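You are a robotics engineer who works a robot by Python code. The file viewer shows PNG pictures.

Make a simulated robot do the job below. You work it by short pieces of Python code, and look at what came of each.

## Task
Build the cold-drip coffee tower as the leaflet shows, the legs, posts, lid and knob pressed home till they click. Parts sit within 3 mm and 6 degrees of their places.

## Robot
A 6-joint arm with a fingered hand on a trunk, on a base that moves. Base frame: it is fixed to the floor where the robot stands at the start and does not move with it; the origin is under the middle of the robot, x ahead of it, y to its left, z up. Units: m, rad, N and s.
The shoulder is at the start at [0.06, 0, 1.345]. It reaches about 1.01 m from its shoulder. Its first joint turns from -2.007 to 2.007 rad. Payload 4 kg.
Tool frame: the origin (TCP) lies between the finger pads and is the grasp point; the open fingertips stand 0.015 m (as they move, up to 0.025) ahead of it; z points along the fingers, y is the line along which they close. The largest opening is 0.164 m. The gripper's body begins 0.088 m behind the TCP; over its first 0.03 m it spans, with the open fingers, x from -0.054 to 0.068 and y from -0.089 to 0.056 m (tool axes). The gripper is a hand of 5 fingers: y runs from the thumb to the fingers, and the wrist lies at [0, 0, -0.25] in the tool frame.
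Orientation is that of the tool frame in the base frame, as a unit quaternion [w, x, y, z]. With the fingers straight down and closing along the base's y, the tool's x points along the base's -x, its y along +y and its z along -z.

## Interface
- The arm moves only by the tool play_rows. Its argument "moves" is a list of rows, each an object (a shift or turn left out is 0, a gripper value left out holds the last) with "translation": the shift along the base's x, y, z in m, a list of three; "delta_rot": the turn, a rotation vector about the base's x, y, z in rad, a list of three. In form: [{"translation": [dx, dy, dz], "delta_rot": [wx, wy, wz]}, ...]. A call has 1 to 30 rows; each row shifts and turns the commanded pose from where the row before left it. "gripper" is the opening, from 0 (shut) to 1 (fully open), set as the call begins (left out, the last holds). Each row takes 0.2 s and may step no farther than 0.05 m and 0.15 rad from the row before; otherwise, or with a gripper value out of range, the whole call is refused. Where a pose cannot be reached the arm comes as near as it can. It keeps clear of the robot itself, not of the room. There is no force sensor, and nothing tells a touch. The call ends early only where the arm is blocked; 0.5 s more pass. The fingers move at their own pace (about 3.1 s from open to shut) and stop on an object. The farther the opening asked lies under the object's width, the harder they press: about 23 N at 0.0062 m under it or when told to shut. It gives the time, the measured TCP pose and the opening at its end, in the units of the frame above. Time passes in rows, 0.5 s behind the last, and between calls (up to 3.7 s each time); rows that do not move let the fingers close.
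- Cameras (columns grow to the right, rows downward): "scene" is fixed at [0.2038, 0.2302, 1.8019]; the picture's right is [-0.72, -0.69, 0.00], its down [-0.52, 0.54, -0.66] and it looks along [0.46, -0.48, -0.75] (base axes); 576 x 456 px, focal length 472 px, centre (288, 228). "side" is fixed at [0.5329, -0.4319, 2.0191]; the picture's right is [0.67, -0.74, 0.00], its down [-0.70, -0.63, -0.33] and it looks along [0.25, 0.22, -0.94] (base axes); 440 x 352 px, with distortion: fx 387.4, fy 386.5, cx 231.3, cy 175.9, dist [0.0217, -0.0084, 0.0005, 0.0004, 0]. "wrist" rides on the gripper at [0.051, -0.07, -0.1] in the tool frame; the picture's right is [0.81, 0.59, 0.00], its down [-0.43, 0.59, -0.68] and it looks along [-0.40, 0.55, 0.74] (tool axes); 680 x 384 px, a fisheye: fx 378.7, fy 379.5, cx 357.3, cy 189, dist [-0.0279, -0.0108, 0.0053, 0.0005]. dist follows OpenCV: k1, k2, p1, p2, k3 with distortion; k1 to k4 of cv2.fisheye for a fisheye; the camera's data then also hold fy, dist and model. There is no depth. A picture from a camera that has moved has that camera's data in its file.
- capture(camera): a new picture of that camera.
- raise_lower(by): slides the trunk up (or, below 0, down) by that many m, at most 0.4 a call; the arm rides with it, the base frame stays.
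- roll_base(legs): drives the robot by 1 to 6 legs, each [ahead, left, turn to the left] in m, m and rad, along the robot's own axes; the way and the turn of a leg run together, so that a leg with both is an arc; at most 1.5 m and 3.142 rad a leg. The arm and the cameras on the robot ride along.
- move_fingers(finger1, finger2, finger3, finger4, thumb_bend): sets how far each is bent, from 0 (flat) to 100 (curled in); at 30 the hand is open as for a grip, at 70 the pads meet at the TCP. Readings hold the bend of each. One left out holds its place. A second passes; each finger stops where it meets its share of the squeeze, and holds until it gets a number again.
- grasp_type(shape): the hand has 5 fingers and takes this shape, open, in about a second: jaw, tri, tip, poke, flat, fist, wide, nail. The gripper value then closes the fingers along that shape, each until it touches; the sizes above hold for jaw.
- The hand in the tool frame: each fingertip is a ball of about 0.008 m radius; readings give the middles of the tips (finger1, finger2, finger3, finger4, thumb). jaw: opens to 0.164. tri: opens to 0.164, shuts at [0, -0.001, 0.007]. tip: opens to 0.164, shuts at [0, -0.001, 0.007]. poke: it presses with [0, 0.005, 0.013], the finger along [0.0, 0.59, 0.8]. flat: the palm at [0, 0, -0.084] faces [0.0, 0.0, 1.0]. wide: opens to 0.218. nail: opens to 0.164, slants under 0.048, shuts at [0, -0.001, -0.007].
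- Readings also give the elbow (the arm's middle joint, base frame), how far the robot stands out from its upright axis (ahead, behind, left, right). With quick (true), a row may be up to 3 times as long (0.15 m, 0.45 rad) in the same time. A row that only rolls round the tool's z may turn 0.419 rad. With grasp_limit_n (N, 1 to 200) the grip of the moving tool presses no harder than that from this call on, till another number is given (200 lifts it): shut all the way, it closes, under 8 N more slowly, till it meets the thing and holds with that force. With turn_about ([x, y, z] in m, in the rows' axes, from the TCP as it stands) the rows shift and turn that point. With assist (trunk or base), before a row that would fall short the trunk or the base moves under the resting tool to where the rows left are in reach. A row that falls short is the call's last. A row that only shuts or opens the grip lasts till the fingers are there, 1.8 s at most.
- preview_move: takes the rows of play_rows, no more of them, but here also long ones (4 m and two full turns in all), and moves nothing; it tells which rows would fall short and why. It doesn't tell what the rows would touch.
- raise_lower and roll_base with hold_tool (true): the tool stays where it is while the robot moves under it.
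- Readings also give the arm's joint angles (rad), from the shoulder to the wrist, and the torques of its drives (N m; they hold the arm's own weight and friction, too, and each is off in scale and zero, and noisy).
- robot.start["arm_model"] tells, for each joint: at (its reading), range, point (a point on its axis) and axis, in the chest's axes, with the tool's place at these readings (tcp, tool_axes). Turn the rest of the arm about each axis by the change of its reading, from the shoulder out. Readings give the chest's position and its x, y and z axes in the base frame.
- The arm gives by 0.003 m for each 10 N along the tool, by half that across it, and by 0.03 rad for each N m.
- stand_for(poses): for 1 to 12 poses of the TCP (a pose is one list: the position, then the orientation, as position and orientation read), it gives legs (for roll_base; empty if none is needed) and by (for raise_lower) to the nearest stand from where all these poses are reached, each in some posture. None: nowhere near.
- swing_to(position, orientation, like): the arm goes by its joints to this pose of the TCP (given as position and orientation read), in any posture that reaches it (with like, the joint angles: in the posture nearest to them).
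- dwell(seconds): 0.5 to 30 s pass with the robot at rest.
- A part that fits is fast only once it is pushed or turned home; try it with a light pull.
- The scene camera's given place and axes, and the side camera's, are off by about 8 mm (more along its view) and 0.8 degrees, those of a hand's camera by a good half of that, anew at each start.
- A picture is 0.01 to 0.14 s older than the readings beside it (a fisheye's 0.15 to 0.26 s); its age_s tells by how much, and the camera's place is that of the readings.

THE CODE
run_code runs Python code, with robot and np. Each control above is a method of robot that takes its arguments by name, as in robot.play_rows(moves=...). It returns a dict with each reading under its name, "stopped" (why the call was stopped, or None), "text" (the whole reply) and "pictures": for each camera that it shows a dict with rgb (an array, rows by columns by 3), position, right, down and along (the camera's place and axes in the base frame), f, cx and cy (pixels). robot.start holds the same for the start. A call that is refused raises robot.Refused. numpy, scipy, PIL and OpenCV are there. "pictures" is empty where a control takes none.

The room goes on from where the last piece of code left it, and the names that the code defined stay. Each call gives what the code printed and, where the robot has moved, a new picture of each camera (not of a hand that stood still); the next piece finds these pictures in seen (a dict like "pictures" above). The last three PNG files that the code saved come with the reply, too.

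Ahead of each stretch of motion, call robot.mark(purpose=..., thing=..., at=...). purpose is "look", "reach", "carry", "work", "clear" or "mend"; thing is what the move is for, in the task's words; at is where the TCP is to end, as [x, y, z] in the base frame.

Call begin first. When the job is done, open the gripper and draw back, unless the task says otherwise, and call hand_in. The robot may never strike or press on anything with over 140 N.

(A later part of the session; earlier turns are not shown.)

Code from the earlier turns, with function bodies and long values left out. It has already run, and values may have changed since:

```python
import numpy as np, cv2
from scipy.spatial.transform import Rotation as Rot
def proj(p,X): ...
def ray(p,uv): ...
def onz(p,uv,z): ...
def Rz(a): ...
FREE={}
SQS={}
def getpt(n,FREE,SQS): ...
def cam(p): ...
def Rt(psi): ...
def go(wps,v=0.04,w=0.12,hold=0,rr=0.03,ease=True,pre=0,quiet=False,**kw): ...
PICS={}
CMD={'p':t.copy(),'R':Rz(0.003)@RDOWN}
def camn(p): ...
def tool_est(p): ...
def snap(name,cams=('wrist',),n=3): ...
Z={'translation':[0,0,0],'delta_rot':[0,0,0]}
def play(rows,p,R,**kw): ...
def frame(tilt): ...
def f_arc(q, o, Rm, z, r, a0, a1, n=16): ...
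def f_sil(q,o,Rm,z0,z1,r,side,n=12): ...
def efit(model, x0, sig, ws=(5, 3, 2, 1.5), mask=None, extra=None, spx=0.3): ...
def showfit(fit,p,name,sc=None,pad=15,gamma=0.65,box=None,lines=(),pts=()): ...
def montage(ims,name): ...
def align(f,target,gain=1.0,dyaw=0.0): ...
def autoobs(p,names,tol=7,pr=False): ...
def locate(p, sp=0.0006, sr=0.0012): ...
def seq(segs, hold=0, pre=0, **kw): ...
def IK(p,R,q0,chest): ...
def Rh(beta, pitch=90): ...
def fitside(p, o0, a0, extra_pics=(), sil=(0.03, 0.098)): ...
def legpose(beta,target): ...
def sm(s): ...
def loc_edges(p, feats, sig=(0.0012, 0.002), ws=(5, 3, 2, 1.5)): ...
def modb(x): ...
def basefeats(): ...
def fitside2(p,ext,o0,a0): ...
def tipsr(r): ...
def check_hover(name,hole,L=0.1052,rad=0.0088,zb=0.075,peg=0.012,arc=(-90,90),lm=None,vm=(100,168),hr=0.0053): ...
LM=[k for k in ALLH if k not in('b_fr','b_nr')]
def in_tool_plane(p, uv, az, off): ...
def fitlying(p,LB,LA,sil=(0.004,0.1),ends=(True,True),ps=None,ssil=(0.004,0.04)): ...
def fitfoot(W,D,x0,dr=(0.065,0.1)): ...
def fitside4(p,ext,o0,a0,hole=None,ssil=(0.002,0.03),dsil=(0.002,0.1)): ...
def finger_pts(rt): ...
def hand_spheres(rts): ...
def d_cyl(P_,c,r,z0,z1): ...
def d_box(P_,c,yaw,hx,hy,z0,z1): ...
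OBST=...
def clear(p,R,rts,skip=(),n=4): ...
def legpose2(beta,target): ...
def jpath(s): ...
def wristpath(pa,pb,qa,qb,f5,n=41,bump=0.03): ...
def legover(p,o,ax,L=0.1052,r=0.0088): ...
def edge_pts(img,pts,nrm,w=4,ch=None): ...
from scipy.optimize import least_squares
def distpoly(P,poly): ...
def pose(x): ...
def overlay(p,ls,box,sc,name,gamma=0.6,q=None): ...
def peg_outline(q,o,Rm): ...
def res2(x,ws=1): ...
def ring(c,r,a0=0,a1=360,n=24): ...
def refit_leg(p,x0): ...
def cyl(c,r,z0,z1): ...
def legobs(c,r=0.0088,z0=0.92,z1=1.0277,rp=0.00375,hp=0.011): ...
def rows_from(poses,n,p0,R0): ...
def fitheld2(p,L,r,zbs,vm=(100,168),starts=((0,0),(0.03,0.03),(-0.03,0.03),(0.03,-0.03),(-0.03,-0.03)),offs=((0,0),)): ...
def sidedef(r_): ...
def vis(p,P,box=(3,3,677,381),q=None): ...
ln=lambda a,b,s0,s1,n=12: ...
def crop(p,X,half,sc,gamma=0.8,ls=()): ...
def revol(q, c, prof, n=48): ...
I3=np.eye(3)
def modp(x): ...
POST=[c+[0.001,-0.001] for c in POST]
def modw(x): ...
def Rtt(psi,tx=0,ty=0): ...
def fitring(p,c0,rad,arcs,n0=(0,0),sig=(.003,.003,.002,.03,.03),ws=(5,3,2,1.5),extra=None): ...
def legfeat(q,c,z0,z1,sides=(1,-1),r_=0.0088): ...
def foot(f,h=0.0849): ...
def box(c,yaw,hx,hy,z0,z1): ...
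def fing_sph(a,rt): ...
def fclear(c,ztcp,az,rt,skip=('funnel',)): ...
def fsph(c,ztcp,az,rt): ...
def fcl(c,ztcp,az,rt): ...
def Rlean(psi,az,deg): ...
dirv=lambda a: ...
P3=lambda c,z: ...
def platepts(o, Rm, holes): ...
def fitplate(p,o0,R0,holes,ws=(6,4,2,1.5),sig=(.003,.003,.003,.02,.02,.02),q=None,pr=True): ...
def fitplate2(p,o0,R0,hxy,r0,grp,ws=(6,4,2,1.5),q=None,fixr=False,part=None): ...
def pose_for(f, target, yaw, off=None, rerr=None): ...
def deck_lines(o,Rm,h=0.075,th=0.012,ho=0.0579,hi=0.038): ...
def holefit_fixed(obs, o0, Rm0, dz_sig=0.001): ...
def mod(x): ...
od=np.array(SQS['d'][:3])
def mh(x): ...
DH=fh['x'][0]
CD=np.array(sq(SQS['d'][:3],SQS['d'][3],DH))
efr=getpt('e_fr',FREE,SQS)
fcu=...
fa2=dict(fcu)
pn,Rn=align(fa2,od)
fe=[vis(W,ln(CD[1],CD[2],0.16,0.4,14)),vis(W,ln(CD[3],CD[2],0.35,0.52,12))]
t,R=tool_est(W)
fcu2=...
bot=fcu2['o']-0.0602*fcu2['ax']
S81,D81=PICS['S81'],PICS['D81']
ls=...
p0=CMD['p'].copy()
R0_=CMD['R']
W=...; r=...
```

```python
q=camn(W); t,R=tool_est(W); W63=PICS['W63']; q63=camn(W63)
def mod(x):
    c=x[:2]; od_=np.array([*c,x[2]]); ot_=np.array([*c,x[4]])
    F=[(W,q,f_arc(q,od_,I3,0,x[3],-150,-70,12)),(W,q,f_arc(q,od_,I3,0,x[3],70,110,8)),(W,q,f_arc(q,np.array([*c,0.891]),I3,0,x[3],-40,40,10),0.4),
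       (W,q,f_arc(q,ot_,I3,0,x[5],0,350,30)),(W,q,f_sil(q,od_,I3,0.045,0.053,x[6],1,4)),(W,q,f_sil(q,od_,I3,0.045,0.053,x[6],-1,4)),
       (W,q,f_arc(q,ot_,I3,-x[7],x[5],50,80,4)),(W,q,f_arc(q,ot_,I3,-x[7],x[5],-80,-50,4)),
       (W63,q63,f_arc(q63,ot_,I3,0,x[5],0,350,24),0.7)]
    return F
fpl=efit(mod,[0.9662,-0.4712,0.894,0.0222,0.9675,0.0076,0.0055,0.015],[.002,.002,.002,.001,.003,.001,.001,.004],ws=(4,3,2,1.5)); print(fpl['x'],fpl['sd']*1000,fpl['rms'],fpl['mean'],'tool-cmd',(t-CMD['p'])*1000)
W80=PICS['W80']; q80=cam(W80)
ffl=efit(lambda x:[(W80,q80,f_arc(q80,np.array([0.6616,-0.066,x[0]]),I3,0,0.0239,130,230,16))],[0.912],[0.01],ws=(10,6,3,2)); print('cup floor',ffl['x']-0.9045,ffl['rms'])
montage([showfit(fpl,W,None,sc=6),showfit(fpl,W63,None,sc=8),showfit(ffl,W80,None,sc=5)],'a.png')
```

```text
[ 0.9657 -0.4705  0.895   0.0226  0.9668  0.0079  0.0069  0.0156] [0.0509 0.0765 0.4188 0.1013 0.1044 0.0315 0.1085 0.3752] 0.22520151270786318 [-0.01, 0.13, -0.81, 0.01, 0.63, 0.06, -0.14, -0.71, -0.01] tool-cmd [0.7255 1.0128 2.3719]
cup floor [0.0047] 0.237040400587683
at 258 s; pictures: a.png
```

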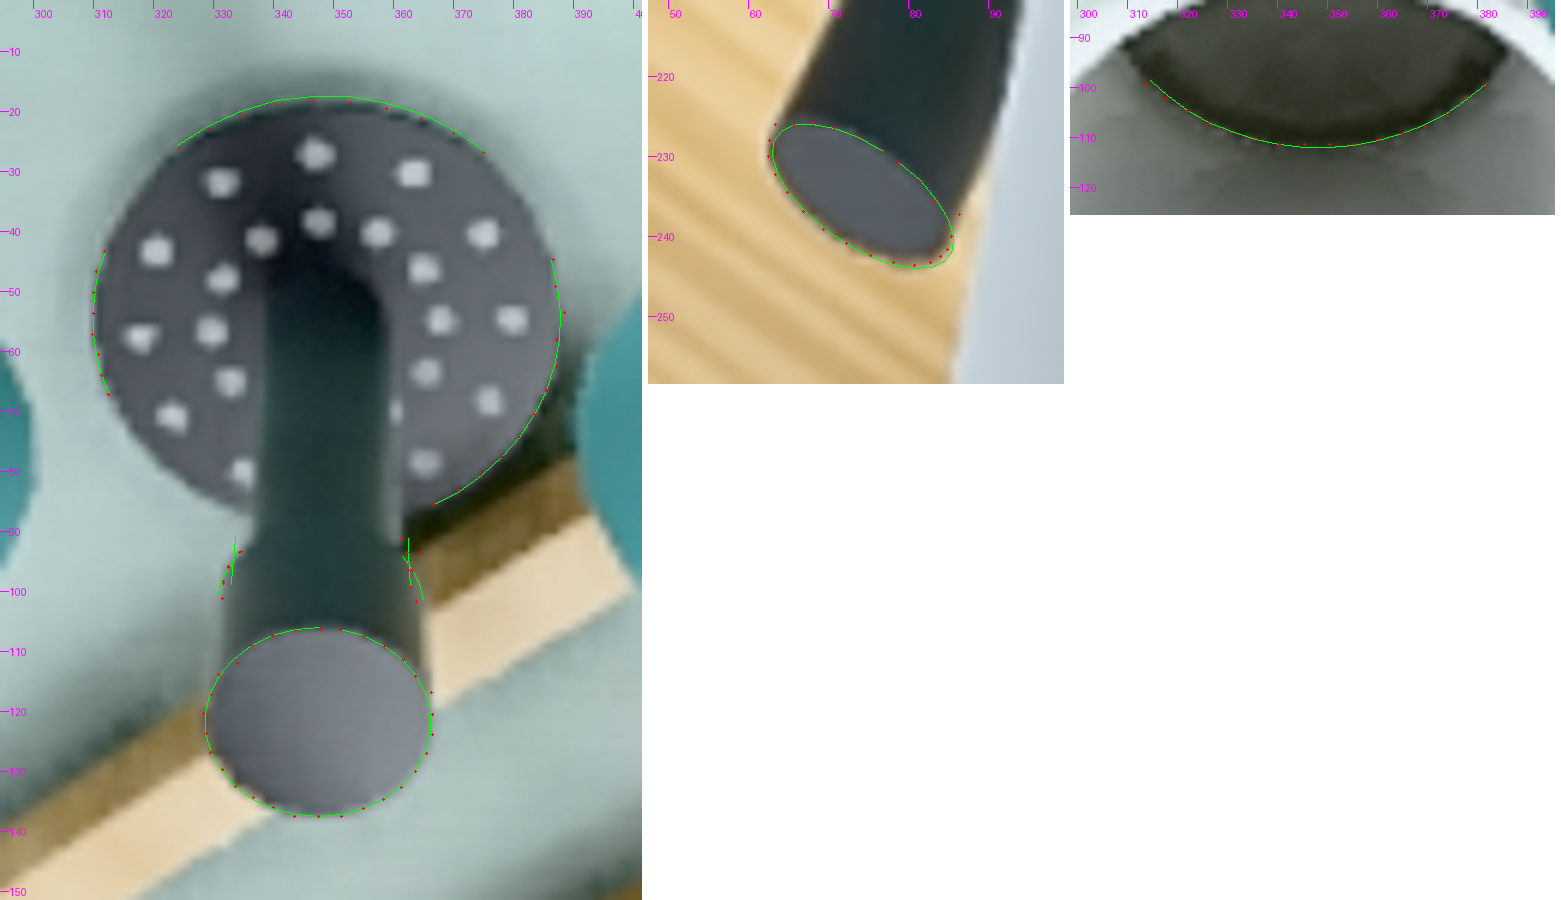

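```python
off=t-CMD['p']; off[2]=0.0015; pgp=np.array([0.9657,-0.4705,0.9655])-off
r=go([(pgp+[0,0,0.02],Rt(14)),(pgp,Rt(14))],v=0.009,rr=0.003,hold=1,gripper=0.125); sidedef(r)
r=play([Z]*5,CMD['p'],CMD['R'],gripper=0,grasp_limit_n=8); sidedef(r)
W=snap('84',('wrist',)); autoobs(W,[k for k in LM if k[0]=='u']); locate(W)
def fitplunger(p,o0,n0=(0,0),near=True):
    # o: top of the knob
    arcs=[(0,0.0079,0,350),(-0.0718,0.0226,20,75),(-0.0718,0.0226,-75,-20)]+([(-0.0758,0.0226,-18,18)] if near else [])
    return fitring(p,o0,0,arcs,n0=n0,sig=(.003,.003,.003,.04,.04),ws=(6,4,2,1.5))
fp0=fitplunger(W,[0.9657,-0.4705,0.9668]); showfit(fp0,W,'a.png',sc=5); print('tool-cmd',(fp0['t']-CMD['p'])*1000)
```

```text
t 259.8 cmd [ 0.965  -0.4715  0.964 ] read-cmd [ 0.8  1.4 -0. ] rot [ 4.   0.5 -3.8] gap 0.0265
   bend [64.0, 64.0, 64.0, 64.0, 63.0] tq [-0.93, -27.53, -0.43, -8.32, -0.05, 0.08, -0.02] q [0.194, 1.077, 0.0, 1.292, 0.003, 0.773, -2.005] chest [0.2784, -0.3479, 1.3446]
   r [20.7 20.7 21.  21.3 21.9] side [-0.8  0.7  0.3  0.7  0.3] z [5.9 6.6 6.6 6.6 7.3]
t 261.8 cmd [ 0.965  -0.4715  0.964 ] read-cmd [ 0.6  1.4 -0. ] rot [ 2.   0.2 -3.8] gap 0.0102
   bend [68.0, 67.0, 67.0, 67.0, 68.0] tq [-0.69, -27.65, -0.14, -8.38, -0.02, -0.01, -0.05] q [0.194, 1.077, 0.0, 1.292, 0.003, 0.773, -2.005] chest [0.2784, -0.3478, 1.3446]
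   r [12.9 13.4 13.9 13.7 13.5] side [-0.  -0.   0.4 -0.8  0.1] z [6.5 7.1 6.7 6.4 7.3]
   snap 84 cam-cmd [0.1 0.1 0.8] rot [ 3.9  0.8 -5. ]
  obs W84 {'u_fr': [-1.2, 0.2]}
  locate W84 [ 0.68 -0.1  -0.06 -0.1  -0.74  0.21] rms 0.03 []
ring [ 0.9637 -0.4716  0.9681] tilt [0.29 0.4 ] sd [0.06 0.14 0.17 1.25 1.58] rms 0.16 [0.01, -0.16, -0.01, 1.66] in tool [ 1.1 -0.8 -3.7]
tool-cmd [-0.4094  0.956   0.3657]
at 262 s; pictures: scene, wrist, side, a.png
```

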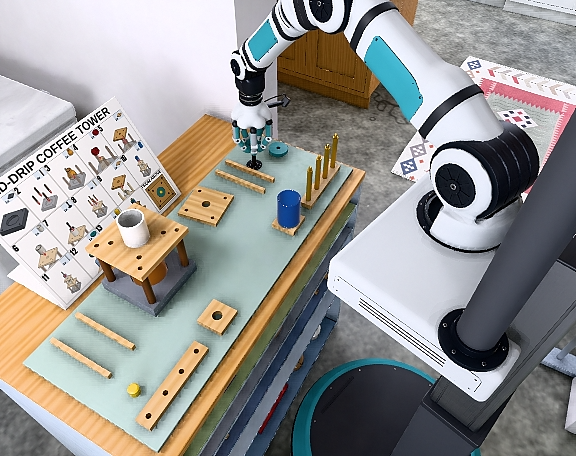

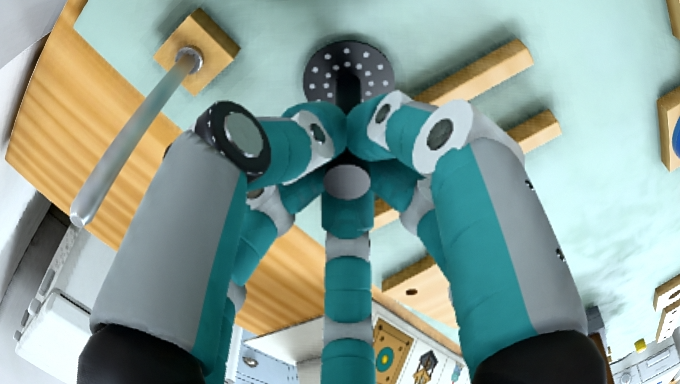

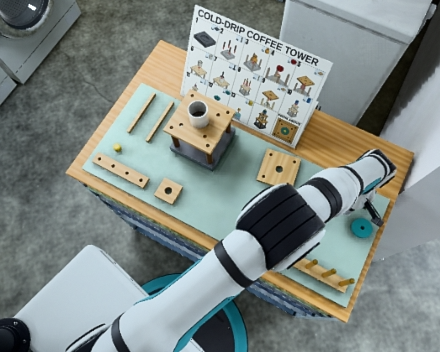

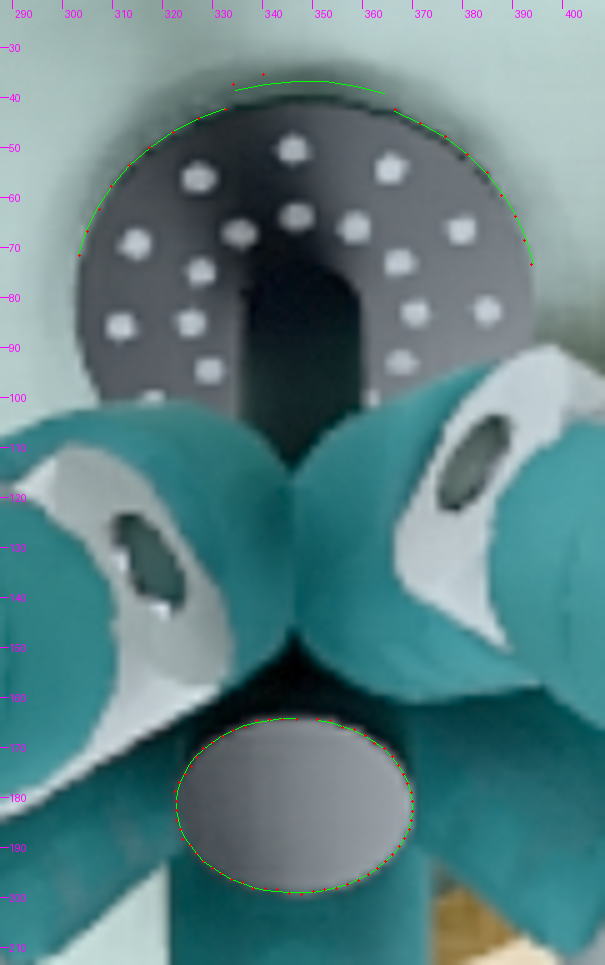

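```python
def fitplunger(p,o0,n0=(0,0)):
    return fitring(p,o0,0,[(0,0.008,0,350),(-0.0718,0.0226,-85,85)],n0=n0,sig=(.003,.003,.003,.04,.04),ws=(6,4,2,1.5))
fp0=fitplunger(W,[0.9645,-0.4708,0.9668]); pl_t=fp0['R'].T@(fp0['o']-fp0['t'])
robot.mark(purpose='carry',thing='plunger',at=[0.8515,-0.0286,1.12])
p0=CMD['p'].copy(); ph=np.array([0.8515-0.0006,-0.0286-0.0012,1.1835])
r=seq([([(p0+[0,0,0.012],Rt(14))],dict(v=0.005,ease=False)),([(p0+[-0.002,0.006,0.10],Rt(14)),(ph+[0.03,-0.12,0.015],Rt(14)),(ph+[0.001,-0.005,0.012],Rt(14)),(ph,Rt(14))],dict(v=0.032,rr=0.03))],hold=2); sidedef(r)
W,S,D=snap('85',('wrist','scene','side')); q=cam(W)
fe=[vis(W,ln(CD[1],CD[2],0.0,0.2,10)),vis(W,ln(CD[3],CD[2],0.0,0.25,10))]
overlay(W,deck_lines(od,Rz(SQS['d'][3]),h=DH)[2:]+[ln(CD[i],CD[(i+1)%4],0,1,20) for i in range(4)]+[ring([0.8515,-0.0286,1.102],0.024,n=48)],(180,0,520,200),4,'a.png',gamma=0.8)
```

```text
ring [ 0.964  -0.4708  0.9672] tilt [0.49 0.83] sd [0.06 0.14 0.17 1.08 1.52] rms 0.14 [-0.02, -0.05] in tool [ 0.6 -0.1 -2.8]
t 267.5 cmd [ 0.8509 -0.0298  1.1835] read-cmd [ 2.6  0.1 -2.5] rot [-4.5  3.5 -5.8] gap 0.0097
   bend [68.0, 67.0, 67.0, 67.0, 68.0] tq [-0.82, -23.58, -0.22, -9.36, -0.06, 0.0, -0.04] q [-0.552, 0.628, 0.0, 1.48, -0.002, 1.033, -1.258] chest [0.2776, -0.3461, 1.3454]
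   r [12.9 13.4 14.6 13.7 12.7] side [-0.  -0.  -0.7 -0.8  0.2] z [6.5 7.1 7.2 6.4 6.6]
   snap 85 cam-cmd [ 1.8  0.  -0.3] rot [-2.9  1.1 -5.7]
at 267 s; pictures: scene, wrist, side, a.png
```

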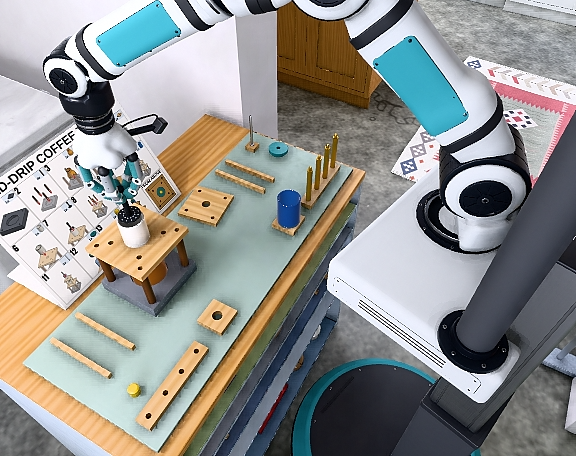

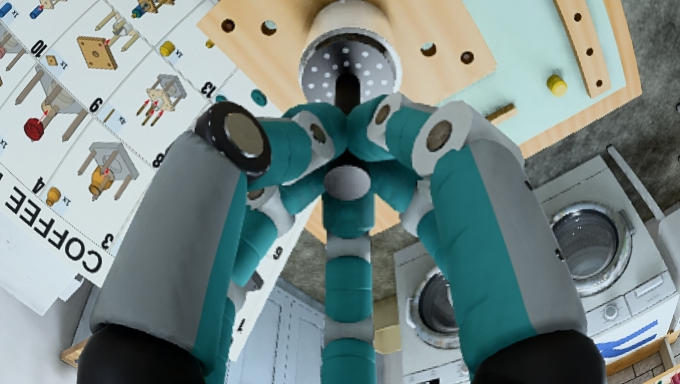

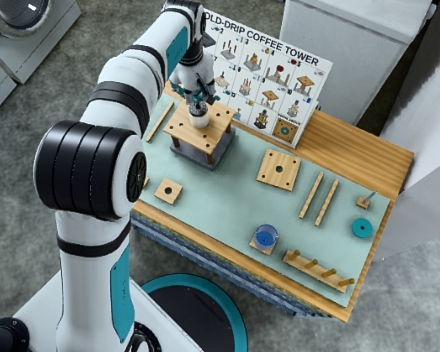

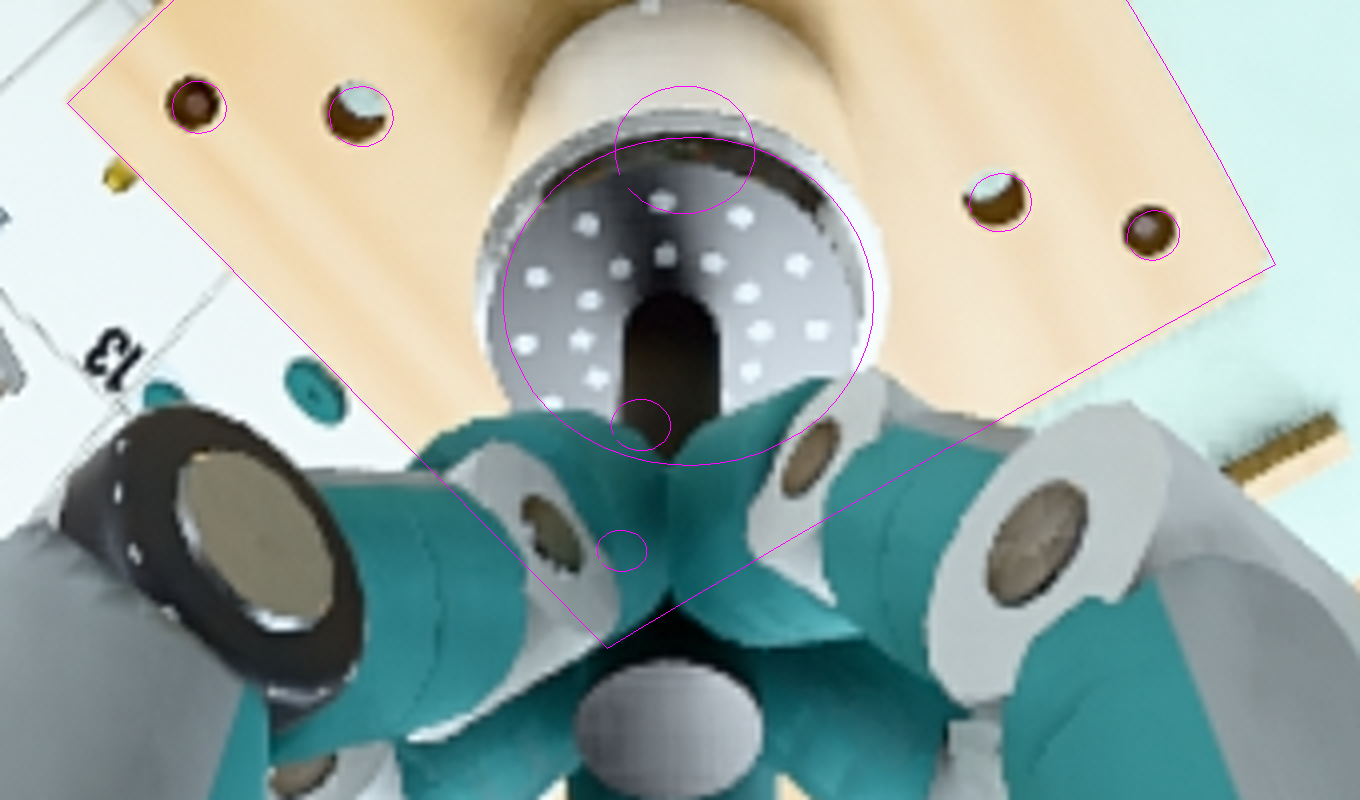

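```python
dfr,dnl,enl=[getpt(k,FREE,SQS) for k in ('d_fr','d_nl','e_nl')]
fe=[ring(dfr,0.0048,0,345),ring(dnl,0.0048,0,345),f_arc(q,efr,I3,0,0.0054,100,260,12),f_arc(q,enl,I3,0,0.0054,100,260,12),vis(W,ln(CD[3],CD[2],0.02,0.25,10)),ln(CD[1],CD[0],0.03,0.3,10)]
loc_edges(W,fe,ws=(3,2,1.5)); q=camn(W); t,R=tool_est(W)
fcup=fitring(W,[0.8515,-0.0286,1.102],0,[(0,0.027,55,100),(0,0.027,-100,-55),(0,0.024,-35,35),(-0.0602,0.027,20,50),(-0.0602,0.027,-50,-20)],sig=(.002,.002,.0003,.002,.002),ws=(3,2,1.5))
# white dots on the disc: 2 rings of 12
def dots(p,o,Rm,ph,r1,r2,zz=-0.0718):
    a=ph+np.arange(12)*np.pi/6; return np.vstack([o+np.stack([r_*np.cos(a),r_*np.sin(a),0*a+zz],1)@Rm.T for r_ in (r1,r2)])
def brightblob(p,u,rad=3.5):
    g=p['rgb'].astype(float).mean(2)
    for _ in range(4):
        x0,y0=int(round(u[0])),int(round(u[1])); yy,xx=np.mgrid[y0-5:y0+6,x0-5:x0+6]; m=np.hypot(xx-u[0],yy-u[1])<=rad+0.8; v=g[yy,xx]; bg=np.percentile(v[m],30); w=np.clip(v-bg,0,None)*m; u=np.array([(w*xx).sum(),(w*yy).sum()])/w.sum()
    return u
W84=PICS['W84']; q84=camn(W84); o84=fp0['o']; Rm84=frame(fp0['x'][3:5])
U84=[(346,50.5),(327,56),(365.5,54),(314.5,69),(380,66.5),(311.5,86),(385,82.5),(347,63.5),(335.5,67),(358.5,66),(328,75),(367.5,73),(325.5,85),(370.5,83)]
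U84=np.array([brightblob(W84,np.array(u,float)) for u in U84]); P3d=[]
for u in U84:
    d_=np.ravel(ray(q84,u)[1]) if isinstance(ray(q84,u),tuple) else np.ravel(ray(q84,u)); c_=np.array(q84['position']); n_=Rm84[:,2]; s_=((o84-0.0718*n_-c_)@n_)/(d_@n_); P3d.append(Rm84.T@(c_+s_*d_-o84))
P3d=np.array(P3d); print(np.round(np.hypot(P3d[:,0],P3d[:,1])*1000,2))
Rrel=fp0['R'].T@Rm84; pl_t=fp0['R'].T@(fp0['o']-fp0['t'])
def plunger_pose(p):
    q=camn(p); t,R=tool_est(p); o0=t+R@pl_t; Rm0=R@Rrel
    U=np.array([brightblob(p,u) for u in proj(q,o0+P3d@Rm0.T)])
    ft_=fitring(p,o0,0,[(0,0.008,0,350)],sig=(.002,.002,.0004,.005,.005),ws=(4,2,1.5))
    def res(x):
        Rm=Rot.from_rotvec(x[3:]).as_matrix()@Rm0; return np.concatenate([(proj(q,o0+x[:3]+P3d@Rm.T)-U).ravel()/0.2,(proj(q,o0+x[:3])-proj(q,ft_['o'])).ravel()/0.1,x[:3]/0.0007])
    s=least_squares(res,np.zeros(6),x_scale=0.001,loss='soft_l1'); Rm=Rot.from_rotvec(s.x[3:]).as_matrix()@Rm0; o=o0+s.x[:3]
    print('plunger top',np.round(o,4),'tilt',np.round(np.degrees(Rm[:2,2]),2),'shift',np.round(s.x*1000,1),'rms px %.2f'%(np.sqrt((s.fun[:-5]**2).mean())*0.2))
    return dict(o=o-0.0758*Rm[:,2],ax=Rm[:,2],t=t,R=R,top=o)
fpp=plunger_pose(W); print('disc - cup rim',(fpp['o']-fcup['o'])*1000,'tool-cmd',(t-CMD['p'])*1000)
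showfit(fcup,W,'a.png',sc=6,lines=[proj(q,ring(fpp['o']+[0,0,0.004],0.0226,n=48))])
```

```text
loc W85 [1.07 0.3  0.64 1.13 0.38 0.4 ] rms 0.12 [-0.05, 0.0, -0.07, -0.23, 0.04, -0.22]
ring [ 0.8516 -0.0284  1.1016] tilt [-0.32 -0.01] sd [0.07 0.11 0.38 2.16 1.34] rms 0.09 [-0.1, -0.09, 0.0, 0.03, -0.13] in tool [ 0.6  0.7 80.3]
[17.06 17.29 17.03 17.68 17.31 18.23 17.89 10.01 10.26 10.1  10.82 10.41 11.32 10.91]
ring [ 0.8521 -0.0282  1.1844] tilt [-0.04  0.41] sd [0.11 0.24 0.3  4.16 7.05] rms 0.13 [-0.02] in tool [ 0.2  0.5 -2.4]
plunger top [ 0.852  -0.0285  1.1848] tilt [0.33 1.83] shift [  0.1   0.4  -0.  -11.6  -2.8  -0.1] rms px 0.19
disc - cup rim [-0.0401 -2.5714  7.3877] tool-cmd [ 1.5398  1.1568 -1.5376]
at 267 s; pictures: a.png
```

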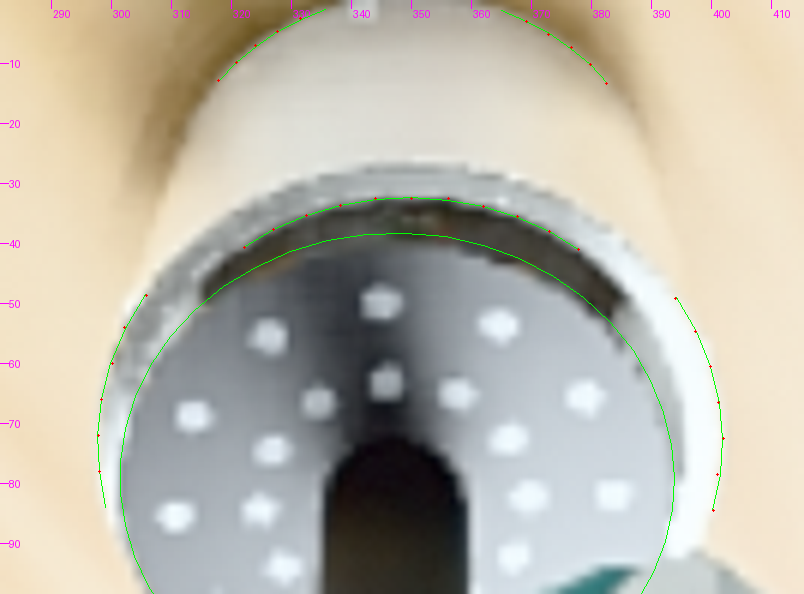

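```python
W83=PICS['W83']; q83=camn(W83)
U83=[(347,27),(331.5,32),(363.5,30),(320.5,43),(375,40.5),(318,58),(380,55),(323,71),(376,68),(347.5,38),(338,41),(357.5,40),(331.5,48),(365,46),(330,57),(368,55),(333,65),(365.5,63.5)]
U83=np.array([brightblob(W83,np.array(u,float),3.0) for u in U83]); grp=np.array([0]*9+[1]*9)
P0=np.array([np.ravel(onz(q83,u,0.895)) for u in U83]); a0=np.arctan2(P0[:,1]+0.4705,P0[:,0]-0.9657); ph0=np.angle(np.exp(1j*12*a0).mean())/12; kk=np.round((a0-ph0)/(np.pi/6))
def res(x):
    a=x[3]+kk*np.pi/6; r_=np.where(grp==0,x[4],x[5]); P_=np.stack([x[0]+r_*np.cos(a),x[1]+r_*np.sin(a),0*a+x[2]],1)
    return np.concatenate([(proj(q83,P_)-U83).ravel(),[(x[2]-0.895)/0.0002*0.2]])
s=least_squares(res,[0.9657,-0.4705,0.895,ph0,0.018,0.011],x_scale=0.001); print(s.x,np.sqrt((s.fun**2).mean()))
# re-centre the dot model from the gripped picture
def cres(x): 
    rr=np.hypot(P3d[:,0]-x[0],P3d[:,1]-x[1]); return np.concatenate([rr[:7]-x[2],rr[7:]-x[3]])
sc_=least_squares(cres,[0,0,0.018,0.011]); print(sc_.x*1000,np.round(sc_.fun*1000,2))
P3d[:,:2]-=sc_.x[:2]; P3d[:,:2]*=s.x[4]/sc_.x[2]
f84=plunger_pose(W84)
fpp=plunger_pose(W); print('disc - cup rim',(fpp['o']-fcup['o'])*1000)
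qs=cam(S); qd=cam(D)
ls=[ring(fpp['o']+[0,0,0.004],0.0226,n=48),ring(fcup['o'],0.027,n=48)]
montage([overlay(W,ls,(290,0,410,100),6,None,gamma=0.8),crop(S,fcup['o'],20,15,ls=ls),crop(D,fcup['o'],16,18,ls=ls)],'a.png')
```

```text
[ 0.9658 -0.4705  0.895   0.178   0.018   0.0111] 0.09902265447669968
[ 0.5367  0.8923 18.0235 11.0568] [ 0.06  0.03 -0.01 -0.03 -0.05 -0.02  0.03 -0.03 -0.05  0.02  0.04  0.01  0.01 -0.  ]
ring [ 0.9641 -0.4707  0.967 ] tilt [0.05 0.36] sd [0.1  0.21 0.26 4.2  6.27] rms 0.12 [-0.01] in tool [ 0.5 -0.  -2.7]
plunger top [ 0.964  -0.471   0.9674] tilt [0.02 0.04] shift [-0.1 -0.1  0.2 13.7 -8.1 -0.8] rms px 0.06
ring [ 0.8521 -0.0282  1.1844] tilt [-0.04  0.41] sd [0.11 0.24 0.3  4.16 7.05] rms 0.13 [-0.02] in tool [ 0.2  0.5 -2.4]
plunger top [ 0.8519 -0.0286  1.1849] tilt [-0.13  1.06] shift [  0.    0.3   0.1   1.8 -11.   -1. ] rms px 0.19
disc - cup rim [ 0.5263 -1.6582  7.4924]
at 267 s; pictures: a.png
```

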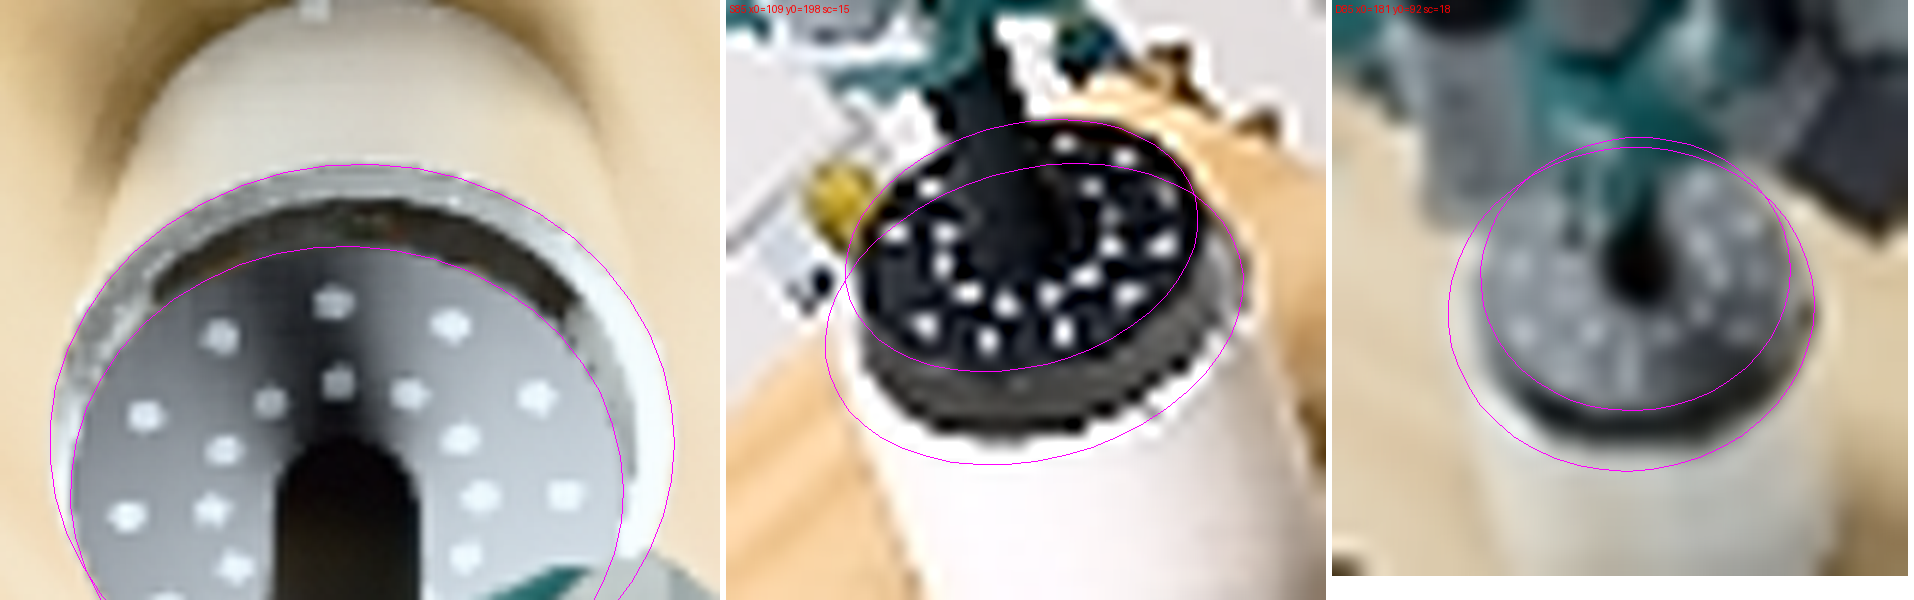

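```python
zf=1.0418+0.0047
pn,Rn=align(fpp,np.array([fcup['o'][0],fcup['o'][1],zf])); print(pn,CMD['p'])
r=seq([([(pn+[0,0,0.059],Rn)],dict(v=0.002,ease=False)),([(pn+[0,0,0.046],Rn)],dict(v=0.0033,ease=False))],hold=2); sidedef(r)
W=snap('86',('wrist',)); q=cam(W)
fe=[ring(dfr,0.0048,0,345),ring(dnl,0.0048,0,345),f_arc(q,efr,I3,0,0.0054,100,260,12),f_arc(q,enl,I3,0,0.0054,100,260,12),vis(W,ln(CD[3],CD[2],0.02,0.25,10)),ln(CD[1],CD[0],0.03,0.2,10)]
loc_edges(W,fe,ws=(3,2,1.5))
ls=[ring(fcup['o'],0.027,n=48),ring(fcup['o'],0.024,n=48)]
overlay(W,ls,(260,0,440,220),5,'a.png',gamma=0.8)
t,R=tool_est(W); ft_=fitring(W,t+R@pl_t,0,[(0,0.008,0,350)],sig=(.002,.002,.002,.005,.005),ws=(4,2,1.5)); print('tool-cmd',(t-CMD['p'])*1000)
```

```text
[ 0.8505 -0.0295  1.1209] [ 0.8509 -0.0298  1.1835]
t 269.2 cmd [ 0.8505 -0.0295  1.1669] read-cmd [0.9 0.8 0.5] rot [-2.8  1.7 -5.8] gap 0.0098
   bend [68.0, 67.0, 67.0, 67.0, 68.0] tq [-0.93, -23.83, -0.4, -9.34, 0.02, 0.04, -0.06] q [-0.546, 0.637, 0.0, 1.506, 0.017, 0.991, -1.274] chest [0.2776, -0.3461, 1.3454]
   r [12.9 13.4 14.6 13.7 12.7] side [-0.  -0.  -0.8 -0.8  0.2] z [6.5 7.1 6.8 6.4 6.6]
   snap 86 cam-cmd [-0.8 -0.2  1.6] rot [-1.8  0.7 -4.7]
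  loc W86 [ 0.29 -0.03  0.32  0.17  0.83  0.52] rms 0.13 [0.01, 0.04, -0.06, 0.06, -0.01, -0.18]
ring [ 0.8502 -0.0286  1.1702] tilt [-0.01 -0.01] sd [0.1  0.22 0.27 4.13 4.22] rms 0.13 [0.0] in tool [ 0.2  0.4 -2.4]
tool-cmd [-0.0688  0.5556  0.8108]
at 269 s; pictures: scene, wrist, side, a.png
```

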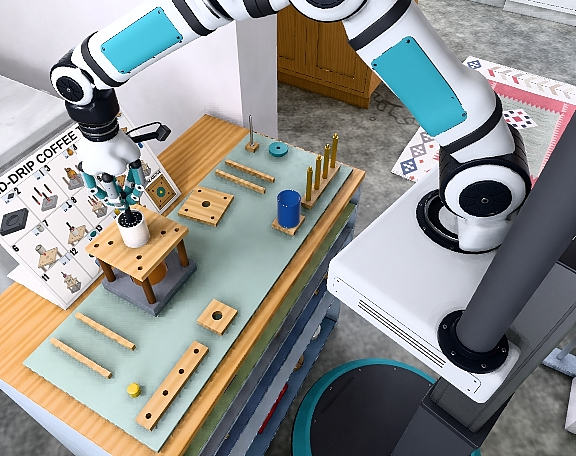

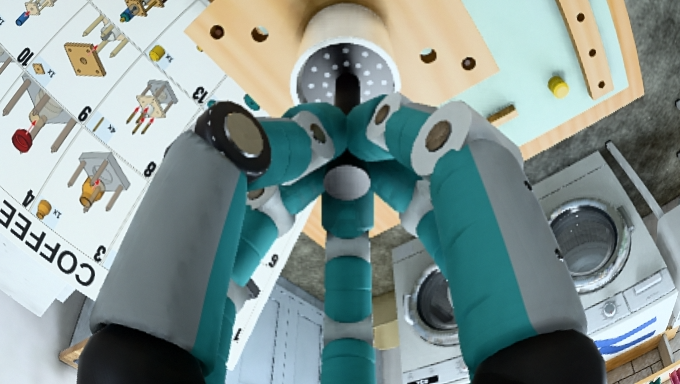

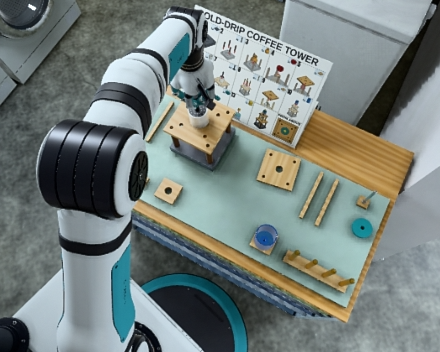

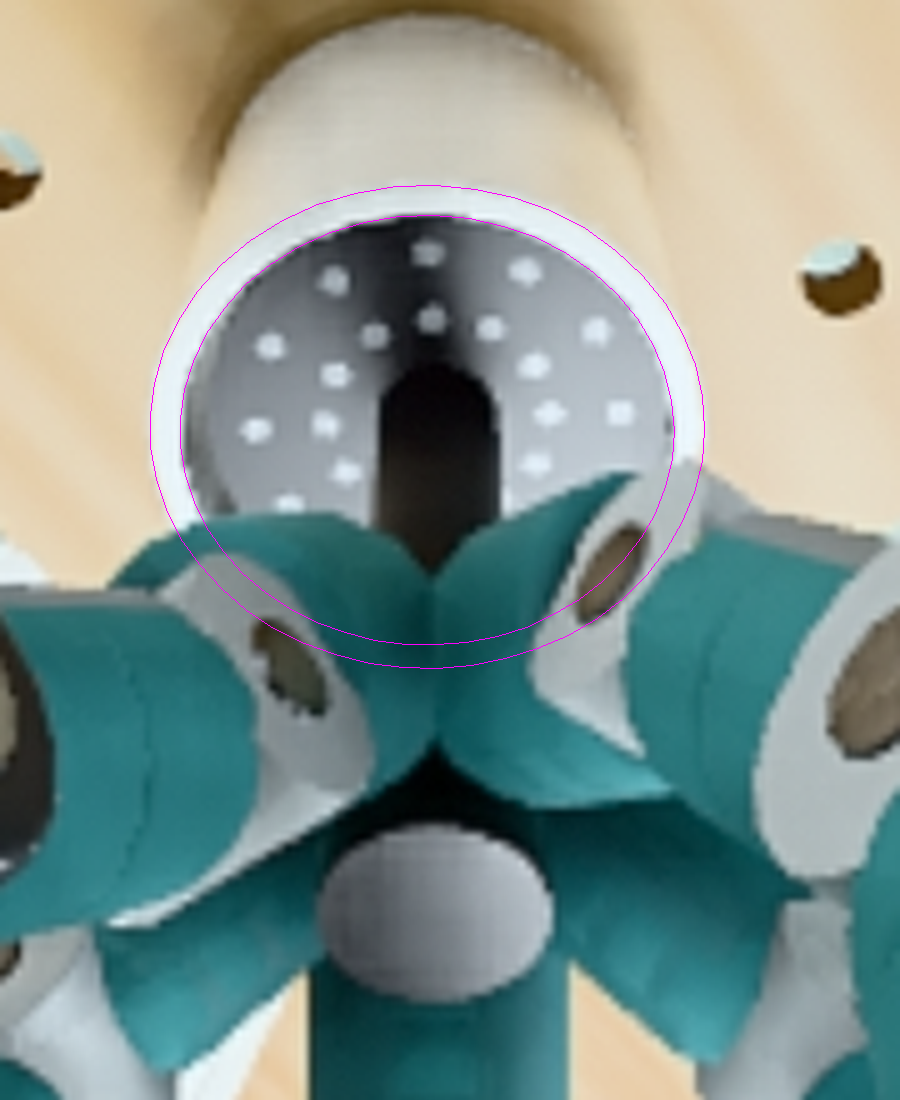

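```python
p1_=CMD['p']+[0.0008,0,0]
r=seq([([(p1_+[0,0,-0.041],Rn)],dict(v=0.007)),([(p1_+[0,0,-0.0478],Rn)],dict(v=0.0023,ease=False))],hold=2); sidedef(r)
W,S=snap('87',('wrist','scene')); q=cam(W)
enr=getpt('e_nr',FREE,SQS)
fe=[vis(W,ln(CD[1],CD[2],0.1,0.38,12)),vis(W,ln(CD[3],CD[2],0.12,0.4,12))]
loc_edges(W,fe,ws=(3,2,1.5)); t,R=tool_est(W); ft_=fitring(W,t+R@pl_t,0,[(0,0.008,0,350)],sig=(.002,.002,.002,.005,.005),ws=(4,2,1.5)); print('tool-cmd',(t-CMD['p'])*1000)
overlay(W,ls+fe,(160,0,540,240),3,'a.png',gamma=0.8)
```

```text
t 272.1 cmd [ 0.8513 -0.0295  1.1191] read-cmd [0.7 0.2 0.9] rot [-2.8  1.7 -3.8] gap 0.0098
   bend [68.0, 67.0, 67.0, 67.0, 68.0] tq [-0.84, -21.71, -0.36, -7.38, 0.05, 0.18, -0.12] q [-0.546, 0.71, 0.0, 1.518, 0.019, 0.906, -1.276] chest [0.2775, -0.3462, 1.3455]
   r [12.9 13.4 14.2 13.7 12.7] side [-0.  -0.  -0.  -0.8  0.2] z [6.5 7.1 5.9 6.4 6.6]
   snap 87 cam-cmd [ 0.6 -1.1  1.3] rot [-2.  -0.7 -4.4]
  loc W87 [ 0.07  0.51  0.59  0.31 -0.66  0.61] rms 0.06 [-0.05, -0.04]
ring [ 0.8518 -0.0289  1.1227] tilt [-0.01 -0.07] sd [0.1  0.22 0.26 4.11 4.28] rms 0.14 [-0.02] in tool [ 0.3  0.3 -2.6]
tool-cmd [0.7915 0.3394 1.0575]
at 272 s; pictures: scene, wrist, side, a.png
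```

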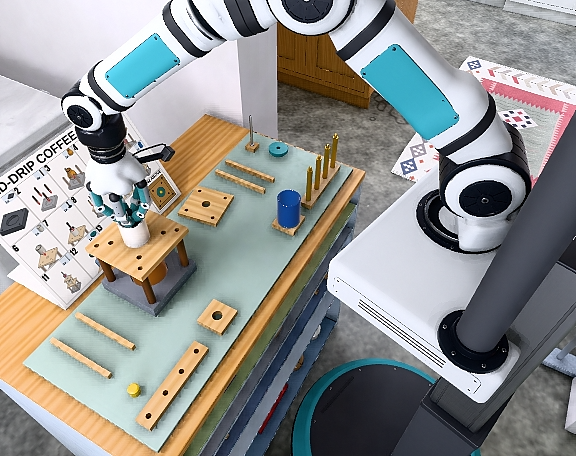

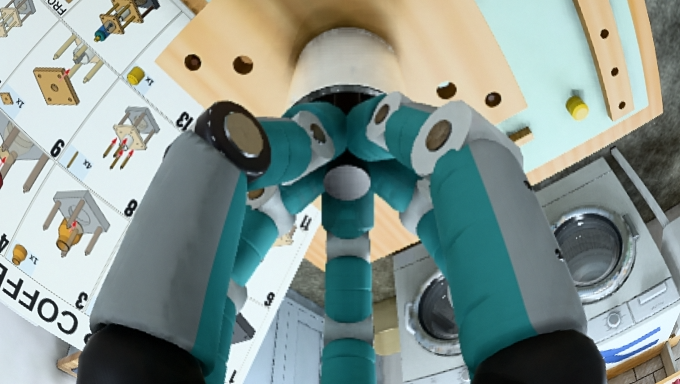

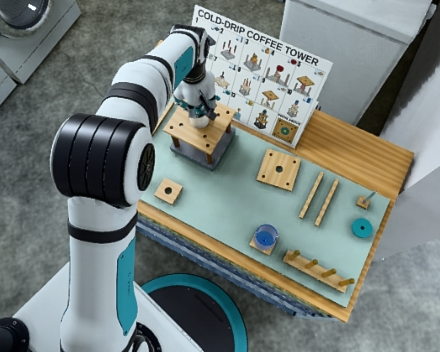

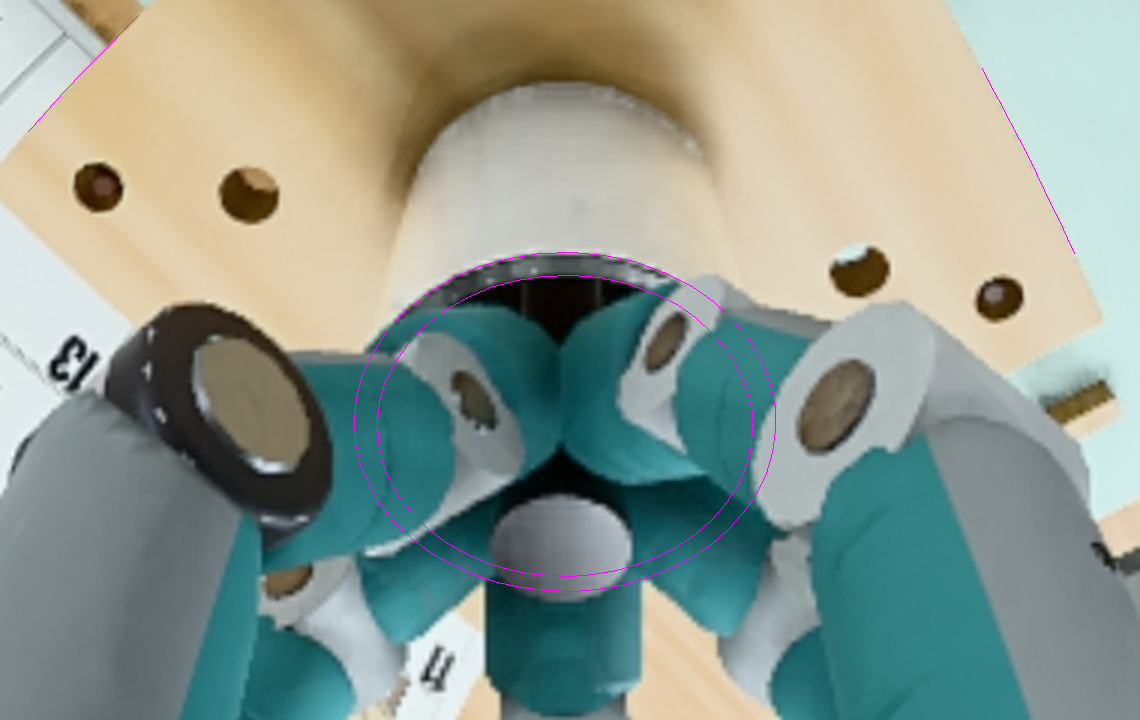

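```python
OBST.pop('plunger'); OBST['plunger']=cyl([0.8518,-0.0289],0.008,1.05,1.123)
print([clear(np.array([*POST[0],z]),Rt(-22),[0.021]*5,skip=('post1',),n=3) for z in (1.02,0.99)])
robot.mark(purpose='clear',thing='plunger',at=[0.8513,-0.0295,1.15])
p0=CMD['p'].copy(); R0_=CMD['R']
r=play([{'translation':[0,0,0.0012]}]+[Z]*2,p0+[0,0,0.0012],R0_,gripper=0.12); sidedef(r)
if min(np.hypot(*np.array(r['fingertips'])[:,:2].T))>0.018:
    robot.mark(purpose='reach',thing='first post',at=[float(POST[0][0]),float(POST[0][1]),0.99])
    pp_=np.array([POST[0][0]-0.0003,POST[0][1]-0.001,1.044])
    r=go([(p0+[0,0,0.034],R0_),(np.array([0.83,-0.13,1.15]),Rt(6)),(pp_+[0.003,0.014,0.035],Rt(-22)),(pp_,Rt(-22))],v=0.04,hold=2,rr=0.018); sidedef(r)
    W,S,D=snap('88',('wrist','scene','side'))
    autoobs(W,[k for k in LM if k[0]=='u']); locate(W)
    overlay(W,sum([legover(W,np.array([c[0],c[1],0.9045]),np.array([0,0,1.]),0.105,0.0067)[1] for c in POST[:2]],[]),(220,0,480,200),5,'a.png',gamma=0.8)
```

```text
[[('post2', 16.3), ('tank', 39.4), ('post3', 57.9)], [('post2', 12.1), ('tank', 18.3), ('post3', 48.8)]]
t 273.3 cmd [ 0.8513 -0.0295  1.1203] read-cmd [0.7 0.4 0. ] rot [-3.   3.7 -5.8] gap 0.0270
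   bend [64.0, 63.0, 63.0, 64.0, 64.0] tq [-1.13, -23.5, -0.25, -9.43, -0.04, 0.13, -0.04] q [-0.546, 0.709, 0.0, 1.517, 0.019, 0.908, -1.276] chest [0.2777, -0.346, 1.3454]
   r [21.5 21.9 22.2 21.9 20.6] side [-0.3 -0.2  0.4 -0.5 -0.5] z [5.2 5.8 6.7 6.4 7.1]
t 277.3 cmd [ 0.7518 -0.4672  1.044 ] read-cmd [1.  2.  0.1] rot [-3.2  4.7 -0.2] gap 0.0264
   bend [64.0, 63.0, 64.0, 64.0, 64.0] tq [-1.19, -17.55, -0.29, -6.53, -0.09, -0.01, -0.03] q [0.271, 0.515, 0.0, 2.135, -0.009, 0.496, -1.449] chest [0.2767, -0.349, 1.3446]
   r [21.5 21.9 20.9 21.9 20.6] side [-0.3 -0.2 -0.3 -0.5 -0.5] z [5.2 5.8 7.  6.4 7.1]
   snap 88 cam-cmd [0.1 2.2 1.1] rot [-2.   2.2  0.5]
  obs W88 {'u_fl': [0.8, 0.1], 'u_fr': [1.6, 0.2], 'u_nr': [1.1, 0.0]}
  locate W88 [-0.79 -0.08 -0.2  -0.22  1.08 -0.24] rms 0.24 []
at 277 s; pictures: scene, wrist, side, a.png
```

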